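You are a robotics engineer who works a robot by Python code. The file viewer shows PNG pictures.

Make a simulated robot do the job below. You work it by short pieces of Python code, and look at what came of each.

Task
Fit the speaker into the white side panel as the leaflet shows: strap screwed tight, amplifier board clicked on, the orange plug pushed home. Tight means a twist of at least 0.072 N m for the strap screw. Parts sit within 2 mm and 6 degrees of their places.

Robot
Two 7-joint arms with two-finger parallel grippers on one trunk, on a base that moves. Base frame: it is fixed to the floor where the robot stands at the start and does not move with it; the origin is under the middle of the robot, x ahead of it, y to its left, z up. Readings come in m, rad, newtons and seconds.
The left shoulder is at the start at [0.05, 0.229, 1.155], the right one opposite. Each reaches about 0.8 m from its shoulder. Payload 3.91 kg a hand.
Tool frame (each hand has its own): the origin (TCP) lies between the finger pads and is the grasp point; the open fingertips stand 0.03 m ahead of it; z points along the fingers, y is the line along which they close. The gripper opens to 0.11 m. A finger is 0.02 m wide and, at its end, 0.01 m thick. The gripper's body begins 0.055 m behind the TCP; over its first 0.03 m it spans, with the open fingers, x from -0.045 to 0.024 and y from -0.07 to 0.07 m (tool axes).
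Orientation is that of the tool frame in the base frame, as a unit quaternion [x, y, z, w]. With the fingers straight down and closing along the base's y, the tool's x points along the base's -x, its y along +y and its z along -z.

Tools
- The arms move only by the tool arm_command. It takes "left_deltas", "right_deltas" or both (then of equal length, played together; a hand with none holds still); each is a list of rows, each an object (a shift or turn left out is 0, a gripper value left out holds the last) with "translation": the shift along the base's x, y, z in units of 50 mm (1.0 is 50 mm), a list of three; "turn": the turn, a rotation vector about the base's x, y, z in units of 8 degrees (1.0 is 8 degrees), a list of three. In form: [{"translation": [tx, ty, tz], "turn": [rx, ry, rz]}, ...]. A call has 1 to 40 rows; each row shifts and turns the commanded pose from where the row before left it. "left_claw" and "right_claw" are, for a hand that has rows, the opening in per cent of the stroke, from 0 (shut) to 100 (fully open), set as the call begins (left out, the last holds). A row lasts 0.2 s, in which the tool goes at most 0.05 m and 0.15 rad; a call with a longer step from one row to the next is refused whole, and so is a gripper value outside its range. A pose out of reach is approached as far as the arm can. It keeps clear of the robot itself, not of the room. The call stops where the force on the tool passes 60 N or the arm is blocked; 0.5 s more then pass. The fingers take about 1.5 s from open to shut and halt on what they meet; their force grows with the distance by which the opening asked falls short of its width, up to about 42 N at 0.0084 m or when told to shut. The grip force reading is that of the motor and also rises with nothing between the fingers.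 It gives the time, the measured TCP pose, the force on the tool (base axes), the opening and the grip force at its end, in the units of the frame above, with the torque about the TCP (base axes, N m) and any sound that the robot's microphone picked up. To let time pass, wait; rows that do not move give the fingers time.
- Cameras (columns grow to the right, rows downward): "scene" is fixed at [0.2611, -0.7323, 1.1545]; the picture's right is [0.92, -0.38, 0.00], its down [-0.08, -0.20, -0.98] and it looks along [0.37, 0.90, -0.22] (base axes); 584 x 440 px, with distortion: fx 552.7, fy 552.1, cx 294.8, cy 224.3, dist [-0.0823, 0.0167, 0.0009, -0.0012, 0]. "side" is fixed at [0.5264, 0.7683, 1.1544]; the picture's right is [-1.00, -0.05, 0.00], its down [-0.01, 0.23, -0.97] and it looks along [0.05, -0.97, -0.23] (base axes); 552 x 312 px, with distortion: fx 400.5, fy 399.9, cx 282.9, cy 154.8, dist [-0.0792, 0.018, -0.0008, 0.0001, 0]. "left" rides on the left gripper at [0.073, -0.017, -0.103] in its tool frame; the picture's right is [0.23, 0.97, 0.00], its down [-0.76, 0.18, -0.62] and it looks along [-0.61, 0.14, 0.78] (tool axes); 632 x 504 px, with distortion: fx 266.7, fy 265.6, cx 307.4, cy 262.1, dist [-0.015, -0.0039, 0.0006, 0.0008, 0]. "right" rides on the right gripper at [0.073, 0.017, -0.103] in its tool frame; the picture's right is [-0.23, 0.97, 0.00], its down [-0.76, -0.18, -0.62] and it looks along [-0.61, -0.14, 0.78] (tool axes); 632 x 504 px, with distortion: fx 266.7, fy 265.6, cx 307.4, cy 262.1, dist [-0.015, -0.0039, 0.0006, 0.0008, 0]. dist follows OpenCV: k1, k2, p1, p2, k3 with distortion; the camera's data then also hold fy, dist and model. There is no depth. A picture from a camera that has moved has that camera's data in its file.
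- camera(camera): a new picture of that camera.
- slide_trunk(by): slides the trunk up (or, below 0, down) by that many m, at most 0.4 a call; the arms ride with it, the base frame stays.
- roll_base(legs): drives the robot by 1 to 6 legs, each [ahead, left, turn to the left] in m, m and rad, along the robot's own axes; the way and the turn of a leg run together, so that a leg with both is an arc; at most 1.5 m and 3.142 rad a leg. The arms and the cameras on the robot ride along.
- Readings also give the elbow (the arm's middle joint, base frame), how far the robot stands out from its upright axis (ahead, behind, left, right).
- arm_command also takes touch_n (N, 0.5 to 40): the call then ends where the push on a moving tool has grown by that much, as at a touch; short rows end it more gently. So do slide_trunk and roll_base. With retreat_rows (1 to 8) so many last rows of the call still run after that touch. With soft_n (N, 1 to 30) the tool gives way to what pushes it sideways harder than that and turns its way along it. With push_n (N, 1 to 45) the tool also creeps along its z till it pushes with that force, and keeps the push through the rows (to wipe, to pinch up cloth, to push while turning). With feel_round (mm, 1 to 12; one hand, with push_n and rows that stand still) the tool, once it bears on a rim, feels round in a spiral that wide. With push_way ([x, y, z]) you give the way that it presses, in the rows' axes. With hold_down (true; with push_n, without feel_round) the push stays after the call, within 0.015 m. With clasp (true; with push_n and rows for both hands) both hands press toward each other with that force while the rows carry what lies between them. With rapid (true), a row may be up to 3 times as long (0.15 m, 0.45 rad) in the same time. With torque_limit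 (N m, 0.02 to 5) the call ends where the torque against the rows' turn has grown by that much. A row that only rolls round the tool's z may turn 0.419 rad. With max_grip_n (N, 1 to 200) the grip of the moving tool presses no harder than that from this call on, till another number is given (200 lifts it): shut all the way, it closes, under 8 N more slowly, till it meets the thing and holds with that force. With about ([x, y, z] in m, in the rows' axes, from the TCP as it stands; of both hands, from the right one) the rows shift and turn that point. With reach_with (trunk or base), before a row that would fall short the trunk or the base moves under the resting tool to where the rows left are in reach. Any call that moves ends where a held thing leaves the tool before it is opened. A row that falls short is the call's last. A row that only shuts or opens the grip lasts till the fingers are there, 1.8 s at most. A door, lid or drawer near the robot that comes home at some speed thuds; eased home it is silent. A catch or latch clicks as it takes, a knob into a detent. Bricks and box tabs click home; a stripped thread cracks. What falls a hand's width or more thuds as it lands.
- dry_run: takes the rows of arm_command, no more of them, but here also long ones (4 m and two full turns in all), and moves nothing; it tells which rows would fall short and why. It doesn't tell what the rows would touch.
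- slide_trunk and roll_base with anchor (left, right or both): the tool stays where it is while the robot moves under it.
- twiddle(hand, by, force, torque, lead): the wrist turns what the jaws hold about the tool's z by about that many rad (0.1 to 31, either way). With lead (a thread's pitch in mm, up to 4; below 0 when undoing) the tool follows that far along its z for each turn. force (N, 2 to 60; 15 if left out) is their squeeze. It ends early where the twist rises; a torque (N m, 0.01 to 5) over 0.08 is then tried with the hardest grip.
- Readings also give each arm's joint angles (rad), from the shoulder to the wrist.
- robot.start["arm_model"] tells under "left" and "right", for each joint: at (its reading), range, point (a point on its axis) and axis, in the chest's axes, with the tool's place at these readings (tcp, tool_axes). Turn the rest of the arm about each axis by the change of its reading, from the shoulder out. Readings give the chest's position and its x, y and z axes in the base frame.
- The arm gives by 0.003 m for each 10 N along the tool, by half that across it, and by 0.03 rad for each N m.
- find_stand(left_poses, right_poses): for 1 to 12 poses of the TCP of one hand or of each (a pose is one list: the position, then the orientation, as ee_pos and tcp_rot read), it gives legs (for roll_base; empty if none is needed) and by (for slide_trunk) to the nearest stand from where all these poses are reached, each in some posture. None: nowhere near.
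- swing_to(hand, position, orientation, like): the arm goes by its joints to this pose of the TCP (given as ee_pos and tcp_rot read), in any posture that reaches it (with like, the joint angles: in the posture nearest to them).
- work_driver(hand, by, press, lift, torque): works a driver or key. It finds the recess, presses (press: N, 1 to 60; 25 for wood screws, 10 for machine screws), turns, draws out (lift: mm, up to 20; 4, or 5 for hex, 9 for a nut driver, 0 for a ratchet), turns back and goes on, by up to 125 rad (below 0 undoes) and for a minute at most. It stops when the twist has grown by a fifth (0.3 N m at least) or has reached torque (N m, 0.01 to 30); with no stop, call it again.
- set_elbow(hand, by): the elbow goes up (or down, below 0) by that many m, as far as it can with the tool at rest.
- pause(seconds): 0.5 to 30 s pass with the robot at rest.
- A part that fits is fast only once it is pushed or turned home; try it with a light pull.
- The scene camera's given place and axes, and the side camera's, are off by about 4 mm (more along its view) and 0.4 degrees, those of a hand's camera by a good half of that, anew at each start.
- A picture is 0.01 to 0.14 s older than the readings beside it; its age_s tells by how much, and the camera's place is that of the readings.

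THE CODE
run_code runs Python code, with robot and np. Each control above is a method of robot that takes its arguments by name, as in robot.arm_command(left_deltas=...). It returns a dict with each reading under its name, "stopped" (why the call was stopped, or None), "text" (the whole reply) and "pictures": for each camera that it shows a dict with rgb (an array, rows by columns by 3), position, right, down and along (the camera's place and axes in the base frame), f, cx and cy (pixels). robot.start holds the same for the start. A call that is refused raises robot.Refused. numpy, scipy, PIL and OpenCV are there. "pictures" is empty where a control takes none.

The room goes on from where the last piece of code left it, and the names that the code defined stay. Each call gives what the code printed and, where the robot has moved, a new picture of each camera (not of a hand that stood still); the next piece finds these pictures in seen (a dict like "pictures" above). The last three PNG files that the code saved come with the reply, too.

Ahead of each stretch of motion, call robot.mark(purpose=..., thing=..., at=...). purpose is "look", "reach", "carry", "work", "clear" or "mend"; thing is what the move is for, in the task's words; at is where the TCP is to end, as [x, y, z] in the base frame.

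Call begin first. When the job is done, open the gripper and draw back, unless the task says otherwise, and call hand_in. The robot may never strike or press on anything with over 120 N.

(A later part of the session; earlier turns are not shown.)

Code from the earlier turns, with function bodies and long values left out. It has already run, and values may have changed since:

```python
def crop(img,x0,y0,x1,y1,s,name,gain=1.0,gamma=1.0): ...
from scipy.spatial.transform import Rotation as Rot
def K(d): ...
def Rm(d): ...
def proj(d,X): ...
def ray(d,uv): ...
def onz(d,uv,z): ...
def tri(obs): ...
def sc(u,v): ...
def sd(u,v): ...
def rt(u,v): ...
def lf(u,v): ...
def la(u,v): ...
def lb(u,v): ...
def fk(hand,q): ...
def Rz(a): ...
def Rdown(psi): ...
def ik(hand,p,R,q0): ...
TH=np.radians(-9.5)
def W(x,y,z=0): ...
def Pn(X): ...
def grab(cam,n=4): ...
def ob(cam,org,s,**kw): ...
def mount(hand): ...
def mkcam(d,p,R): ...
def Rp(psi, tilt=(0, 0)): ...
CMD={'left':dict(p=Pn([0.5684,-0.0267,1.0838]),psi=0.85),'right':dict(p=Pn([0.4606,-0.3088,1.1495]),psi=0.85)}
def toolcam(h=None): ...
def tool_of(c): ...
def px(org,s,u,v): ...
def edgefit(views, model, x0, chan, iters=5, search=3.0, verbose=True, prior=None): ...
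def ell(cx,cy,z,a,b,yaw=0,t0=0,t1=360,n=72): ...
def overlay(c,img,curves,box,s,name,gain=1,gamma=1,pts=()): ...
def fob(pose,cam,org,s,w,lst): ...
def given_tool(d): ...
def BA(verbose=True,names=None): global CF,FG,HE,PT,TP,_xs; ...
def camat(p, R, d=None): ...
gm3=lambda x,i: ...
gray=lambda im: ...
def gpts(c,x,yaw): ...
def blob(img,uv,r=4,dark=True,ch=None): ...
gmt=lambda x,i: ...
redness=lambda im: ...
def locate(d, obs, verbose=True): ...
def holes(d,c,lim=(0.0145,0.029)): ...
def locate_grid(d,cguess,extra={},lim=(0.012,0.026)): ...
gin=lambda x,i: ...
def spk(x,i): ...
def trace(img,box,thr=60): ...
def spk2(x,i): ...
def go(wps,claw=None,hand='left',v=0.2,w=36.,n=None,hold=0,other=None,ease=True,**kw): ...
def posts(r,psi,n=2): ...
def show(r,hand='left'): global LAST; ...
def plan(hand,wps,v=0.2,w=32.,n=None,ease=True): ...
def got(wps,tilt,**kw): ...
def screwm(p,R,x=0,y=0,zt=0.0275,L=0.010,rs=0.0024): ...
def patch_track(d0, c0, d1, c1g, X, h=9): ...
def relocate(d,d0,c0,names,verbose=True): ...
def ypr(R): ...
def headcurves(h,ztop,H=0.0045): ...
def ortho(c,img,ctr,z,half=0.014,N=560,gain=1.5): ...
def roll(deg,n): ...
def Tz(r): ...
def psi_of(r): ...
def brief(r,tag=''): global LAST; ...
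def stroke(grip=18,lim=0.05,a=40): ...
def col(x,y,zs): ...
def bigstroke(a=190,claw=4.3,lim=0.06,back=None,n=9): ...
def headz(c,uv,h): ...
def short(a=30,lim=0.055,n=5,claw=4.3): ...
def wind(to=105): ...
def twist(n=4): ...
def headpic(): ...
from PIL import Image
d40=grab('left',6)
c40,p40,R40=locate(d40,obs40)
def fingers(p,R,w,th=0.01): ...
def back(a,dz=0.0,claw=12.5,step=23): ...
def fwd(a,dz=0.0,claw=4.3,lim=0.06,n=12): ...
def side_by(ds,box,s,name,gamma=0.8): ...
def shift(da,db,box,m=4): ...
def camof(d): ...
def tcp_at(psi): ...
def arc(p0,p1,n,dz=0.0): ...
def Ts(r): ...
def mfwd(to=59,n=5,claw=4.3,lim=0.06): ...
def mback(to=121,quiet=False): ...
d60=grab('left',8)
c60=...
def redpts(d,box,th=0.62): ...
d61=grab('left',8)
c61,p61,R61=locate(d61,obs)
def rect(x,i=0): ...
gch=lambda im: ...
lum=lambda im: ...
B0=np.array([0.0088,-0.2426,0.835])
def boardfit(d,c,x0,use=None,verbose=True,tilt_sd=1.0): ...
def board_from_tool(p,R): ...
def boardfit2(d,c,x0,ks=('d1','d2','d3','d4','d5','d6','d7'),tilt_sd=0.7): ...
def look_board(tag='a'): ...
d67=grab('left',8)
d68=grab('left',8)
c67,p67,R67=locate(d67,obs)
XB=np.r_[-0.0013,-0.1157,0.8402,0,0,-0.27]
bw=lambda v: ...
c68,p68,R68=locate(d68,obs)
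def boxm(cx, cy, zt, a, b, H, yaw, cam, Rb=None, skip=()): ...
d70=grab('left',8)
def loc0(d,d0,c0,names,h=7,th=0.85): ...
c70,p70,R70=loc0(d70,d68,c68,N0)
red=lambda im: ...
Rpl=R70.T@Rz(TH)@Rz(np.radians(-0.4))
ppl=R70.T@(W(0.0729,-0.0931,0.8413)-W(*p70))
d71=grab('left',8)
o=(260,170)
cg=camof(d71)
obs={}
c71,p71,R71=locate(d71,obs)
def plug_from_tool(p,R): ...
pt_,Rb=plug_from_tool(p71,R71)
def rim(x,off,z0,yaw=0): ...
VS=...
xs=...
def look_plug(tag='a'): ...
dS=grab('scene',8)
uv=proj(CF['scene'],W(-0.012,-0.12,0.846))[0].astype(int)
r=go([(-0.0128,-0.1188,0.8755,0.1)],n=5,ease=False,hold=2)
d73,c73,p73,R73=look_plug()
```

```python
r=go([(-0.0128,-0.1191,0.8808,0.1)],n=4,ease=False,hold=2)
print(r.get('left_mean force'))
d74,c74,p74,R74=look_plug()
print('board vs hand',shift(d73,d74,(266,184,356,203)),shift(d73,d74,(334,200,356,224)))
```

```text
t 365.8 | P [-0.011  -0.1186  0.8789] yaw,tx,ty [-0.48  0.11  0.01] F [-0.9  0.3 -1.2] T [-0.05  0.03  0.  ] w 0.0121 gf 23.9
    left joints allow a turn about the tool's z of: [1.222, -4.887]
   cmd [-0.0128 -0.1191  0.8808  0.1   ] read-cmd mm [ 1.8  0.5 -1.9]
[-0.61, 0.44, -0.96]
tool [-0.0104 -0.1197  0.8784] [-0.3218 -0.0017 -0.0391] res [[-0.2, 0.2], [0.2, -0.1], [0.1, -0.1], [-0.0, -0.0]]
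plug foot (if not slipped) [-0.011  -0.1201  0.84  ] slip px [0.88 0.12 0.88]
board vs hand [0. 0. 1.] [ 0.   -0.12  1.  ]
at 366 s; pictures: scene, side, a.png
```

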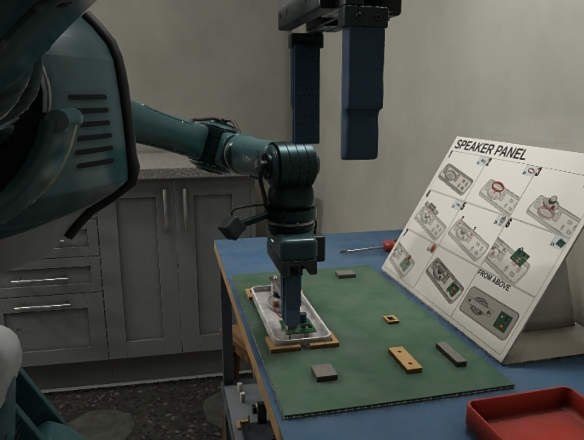

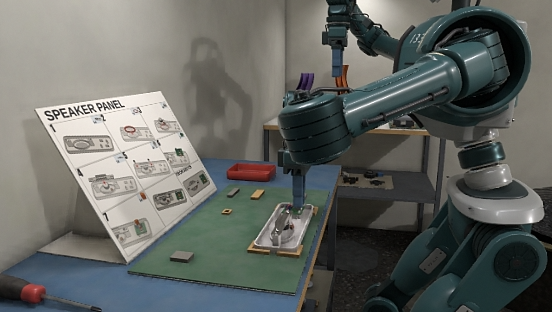

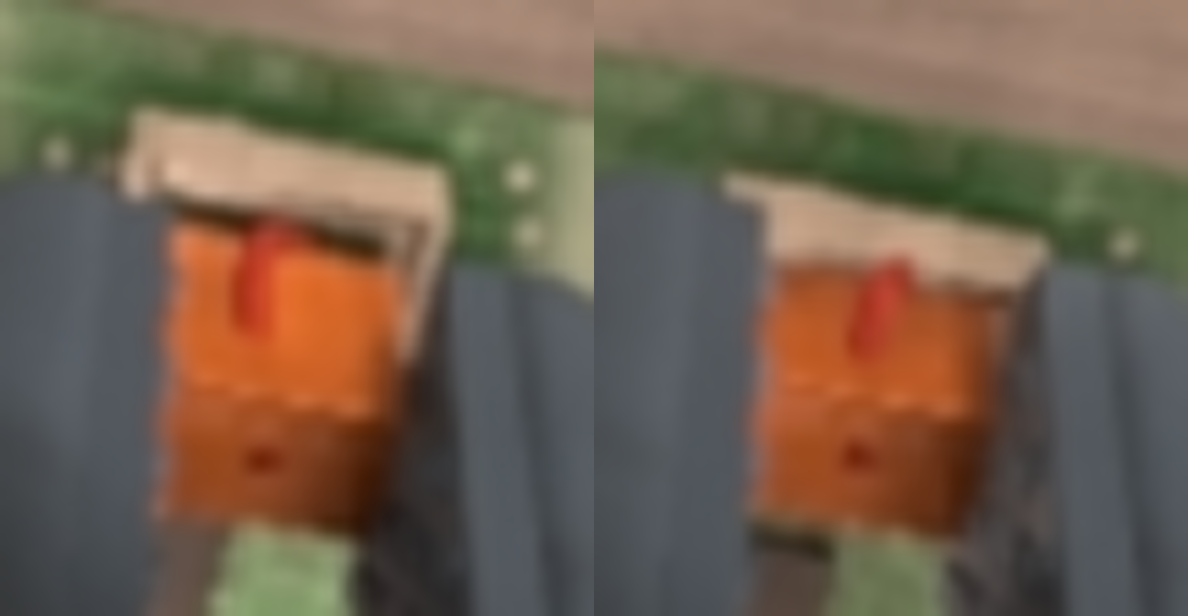

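```python
robot.mark(purpose='clear',thing='orange plug',at=W(-0.03,-0.06,0.98).tolist())
r=go([(-0.0128,-0.1191,0.879,0.1)],n=1,ease=False)
r=robot.arm_command(left_deltas=[{},{},{'translation':[0,0,0.008/0.05]},{'translation':[0,0,0.016/0.05]}],left_claw=17); show(r)
CMD['left']['p'][2]+=0.024
d75=grab('left',8)
r=go([(-0.013,-0.115,0.93,0),(-0.03,-0.06,0.98,0)],claw=100,n=6)
d76=grab('left',8)
crop(d75['f32'],225,115,600,310,3,'/tmp/a.png')
Image.fromarray(d76['rgb']).resize((1264,1008),Image.LANCZOS).save('/tmp/b.png')
dS=grab('scene',8); uv=proj(CF['scene'],W(0,-0.06,0.846))[0].astype(int); crop(dS['f32'],uv[0]-55,uv[1]-50,uv[0]+65,uv[1]+50,9,'/tmp/c.png',gamma=0.7)
```

```text
t 366.3 | P [-0.0112 -0.1187  0.8784] yaw,tx,ty [-0.48  0.01 -0.11] F [-0.6 -0.4  0.7] T [-0.02 -0.02  0.05] w 0.0121 gf 24.1
    left joints allow a turn about the tool's z of: [1.222, -4.887]
   cmd [-0.0128 -0.1191  0.879   0.1   ] read-cmd mm [ 1.6  0.4 -0.6]
t 367.8 | P [-0.0111 -0.1198  0.9023] yaw,tx,ty [-0.48  0.01 -0.11] F [ 0.6  0.1 -0.3] T [ 0.   -0.01  0.01] w 0.0191 gf 0.1
    left joints allow a turn about the tool's z of: [1.222, -4.887]
t 369.4 | P [-0.0289 -0.0595  0.9813] yaw,tx,ty [-0.48 -0.19 -0.48] F [ 0.5  0.9 -0.5] T [ 0.01  0.   -0.02] w 0.1099 gf 0.1
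    left joints allow a turn about the tool's z of: [1.047, -4.712]
   cmd [-0.03 -0.06  0.98  0.  ] read-cmd mm [1.1 0.5 1.3]
at 369 s; pictures: scene, left, side, a.png, b.png, c.png
```

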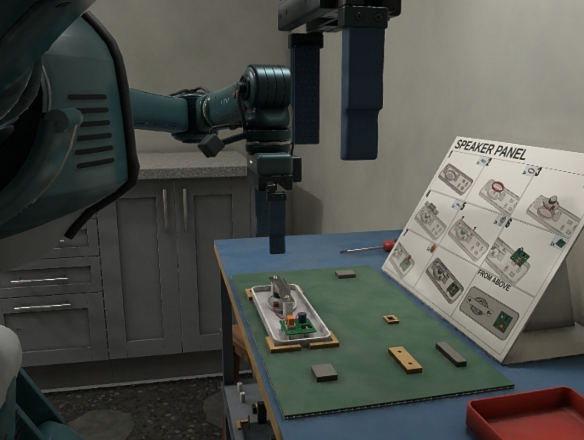

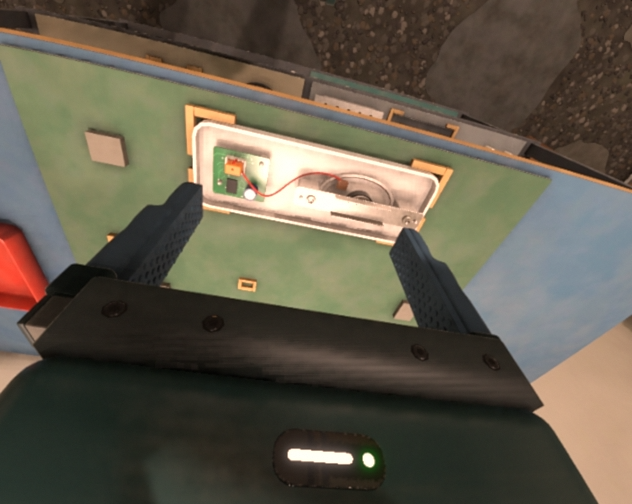

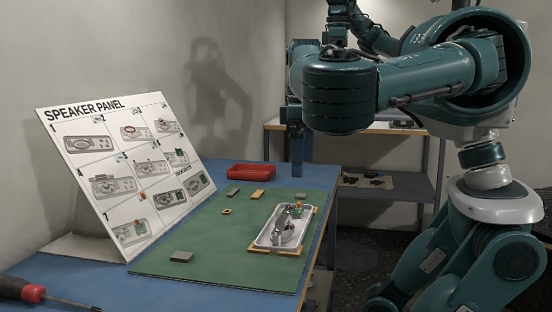

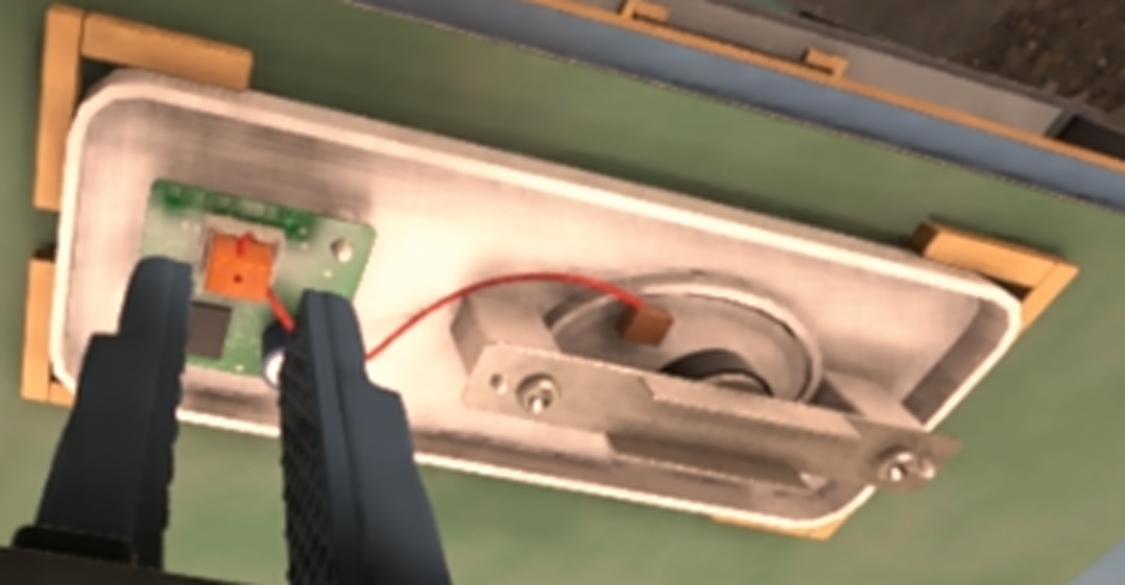

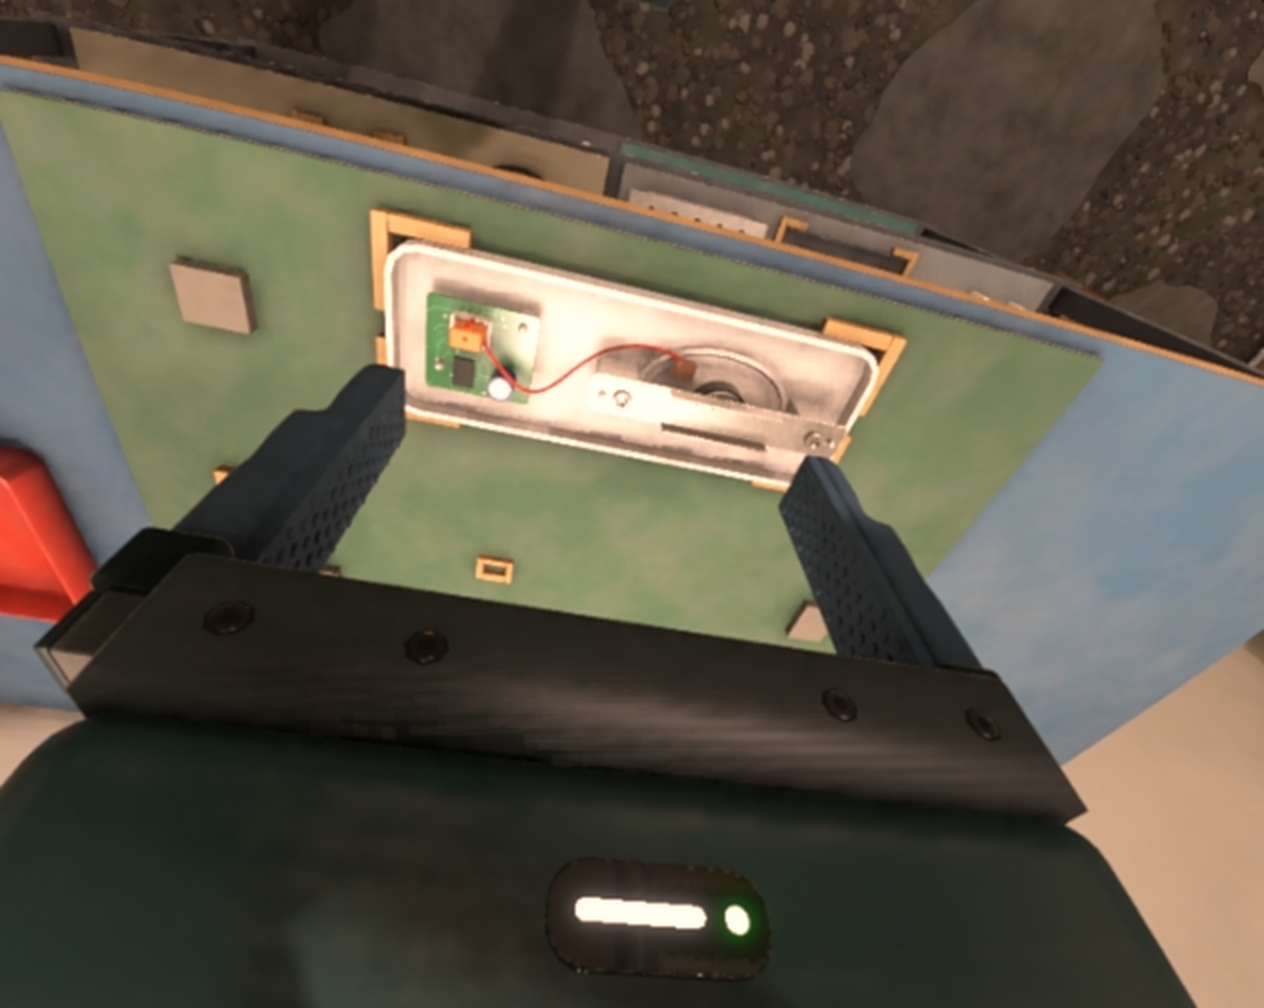

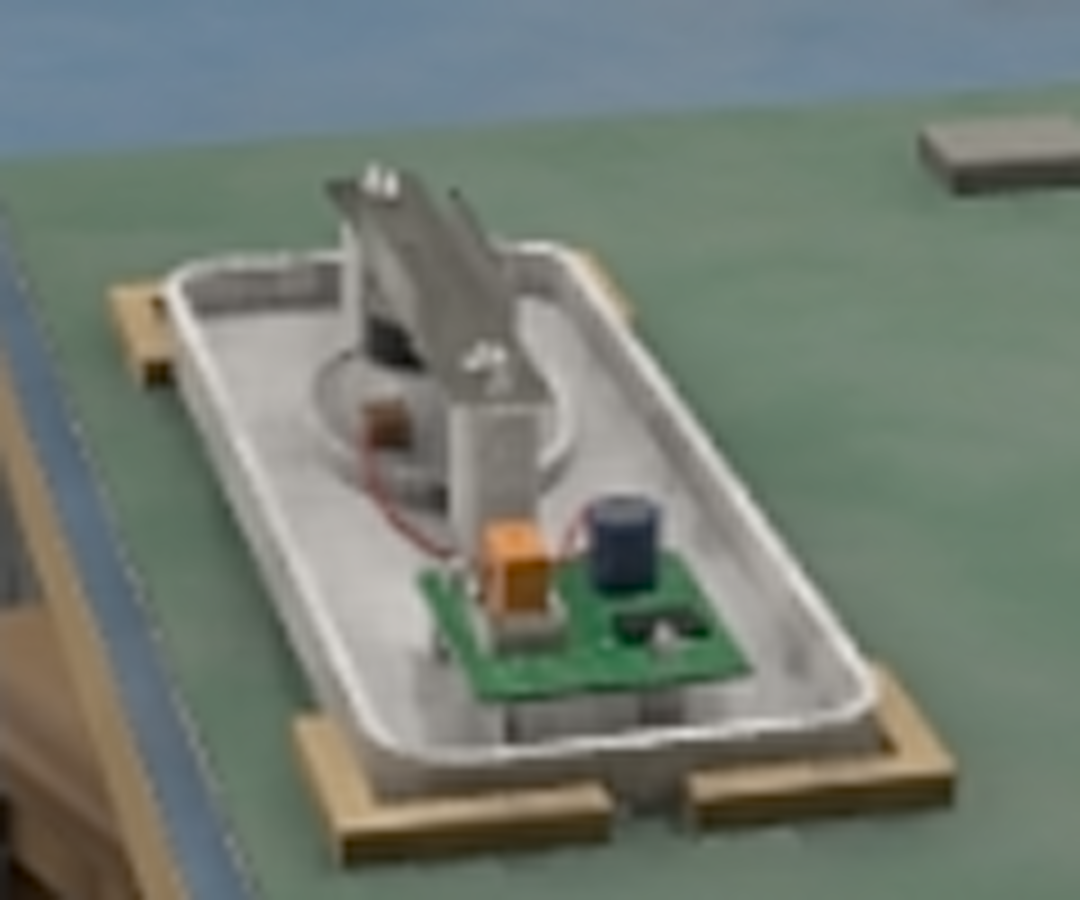

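```python
def locn(d):
    cg=camof(d); obs={}
    for k in ('nestNR','nestFR','nNRa','nestNL'):
        uv,sc_=patch_track(d71,c71,d,cg,PT[k],h=6)
        if sc_>0.8: obs[k]=uv
    return locate(d,obs)
c75,p75,R75=locn(d75); c76,p76,R76=locn(d76)
def scm(x,y,zt): return [ell(x,y,0.857,.0042,.0042,n=16),ell(x,y,zt,.003,.003,n=12)]
ims=[]
for c,d in ((c75,d75),(c76,d76)):
    row=[]
    for (x,y) in ((-0.0007,-0.0486),(-0.0003,0.0455)):
        uv=proj(c,W(x,y,0.859))[0].astype(int)
        overlay(c,d['f32'],scm(x,y,0.8615),(uv[0]-18,uv[1]-13,uv[0]+18,uv[1]+13),16,'/tmp/t.png',gamma=1.4); row.append(np.array(Image.open('/tmp/t.png')))
    ims.append(np.hstack(row))
Image.fromarray(np.vstack(ims)).save('/tmp/a.png')
uv=proj(c75,W(-0.012,-0.12,0.85))[0].astype(int)
overlay(c75,d75['f32'],boxm(-0.0121,-0.1198,0.8556,0.004,0.0065,0.010,0,c75),(uv[0]-25,uv[1]-25,uv[0]+25,uv[1]+25),16,'/tmp/b.png')
crop(dS['f32'],378,130,584,365,5,'/tmp/c.png')
```

```text
tool [-0.011  -0.1198  0.9012] [-0.3431  0.0759 -0.1521] res [[-0.0, 0.1], [0.0, 0.1], [0.0, -0.1], [-0.1, -0.2]]
tool [-0.0288 -0.0604  0.9789] [-0.4905 -0.0671 -0.3431] res [[0.2, 0.2], [-0.2, -0.2], [-0.1, -0.0]]
at 369 s; pictures: a.png, b.png, c.png
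```

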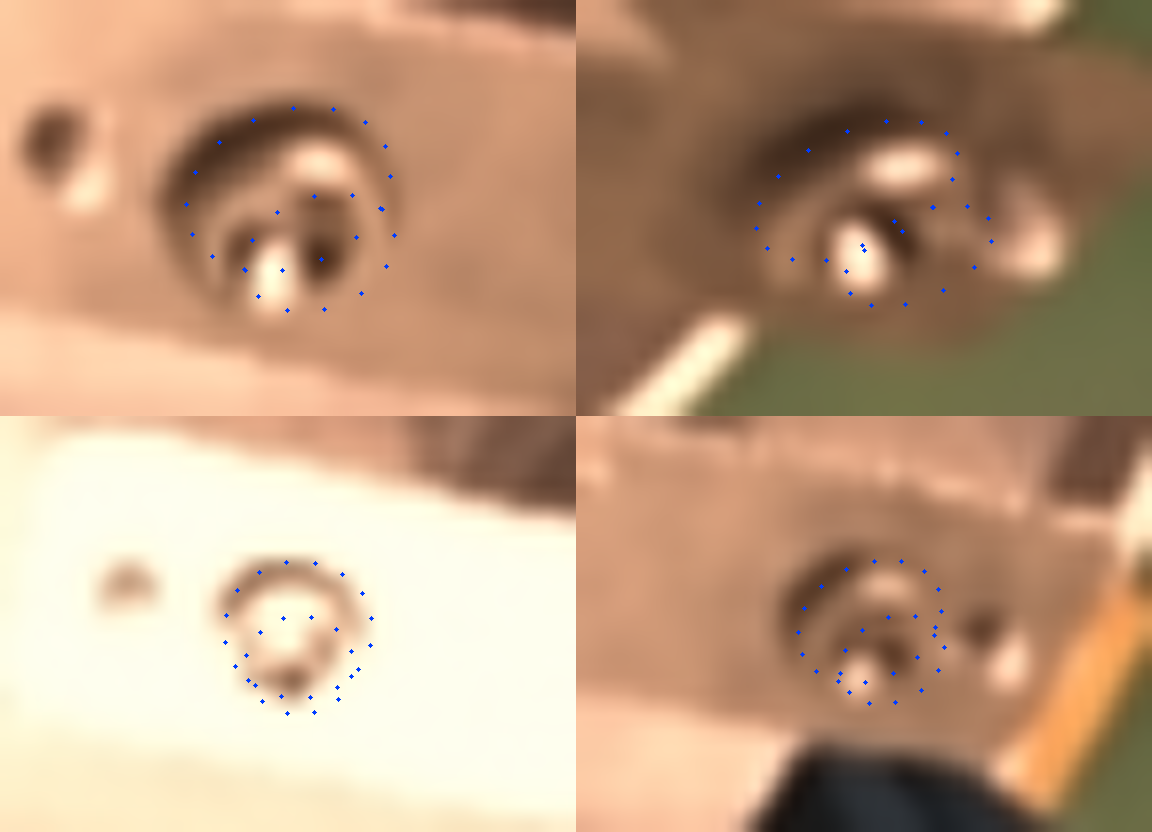

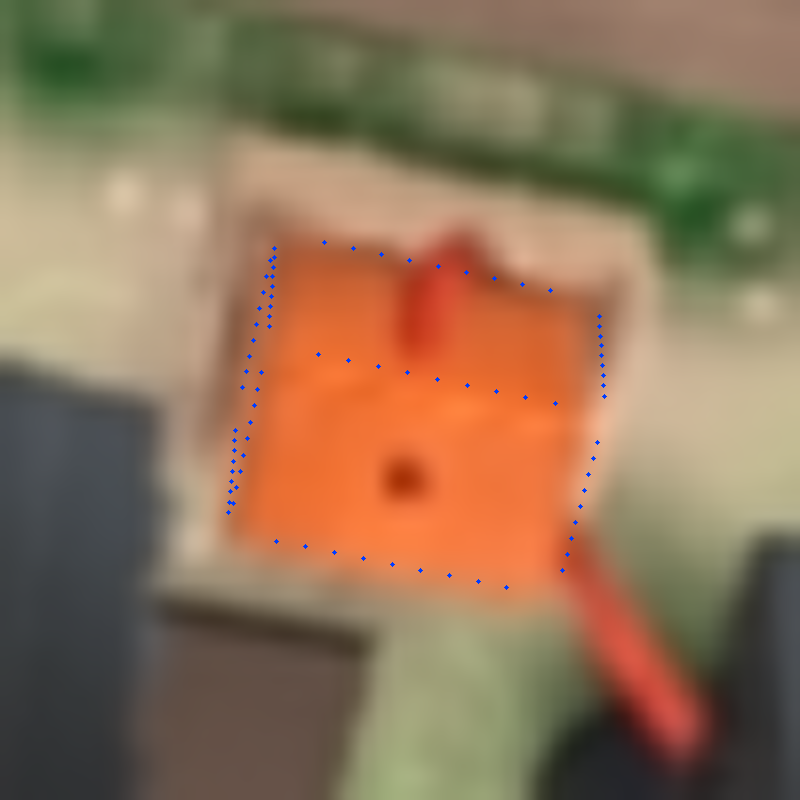

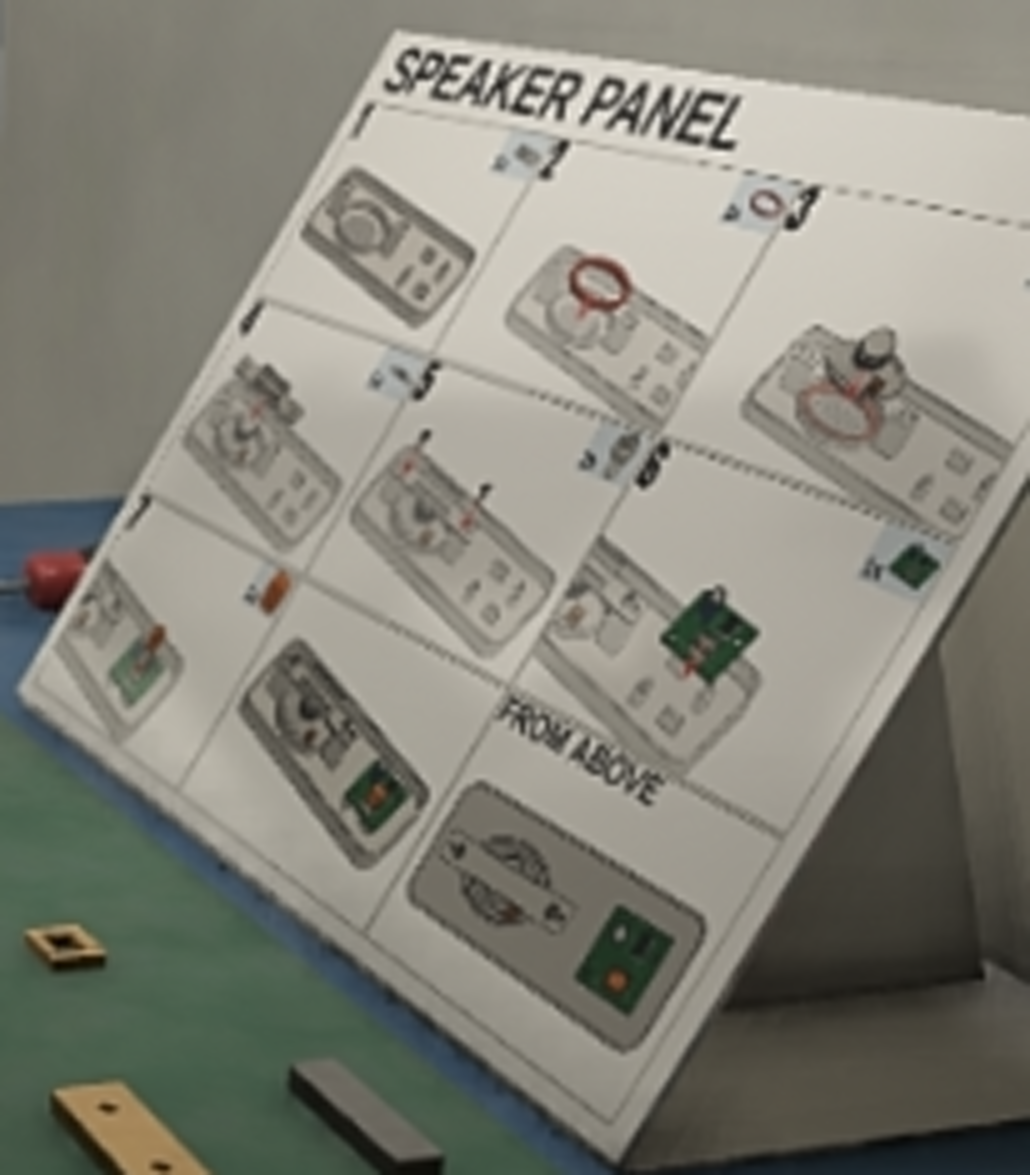

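Request:
hand_in()

```text
Handed in.
```

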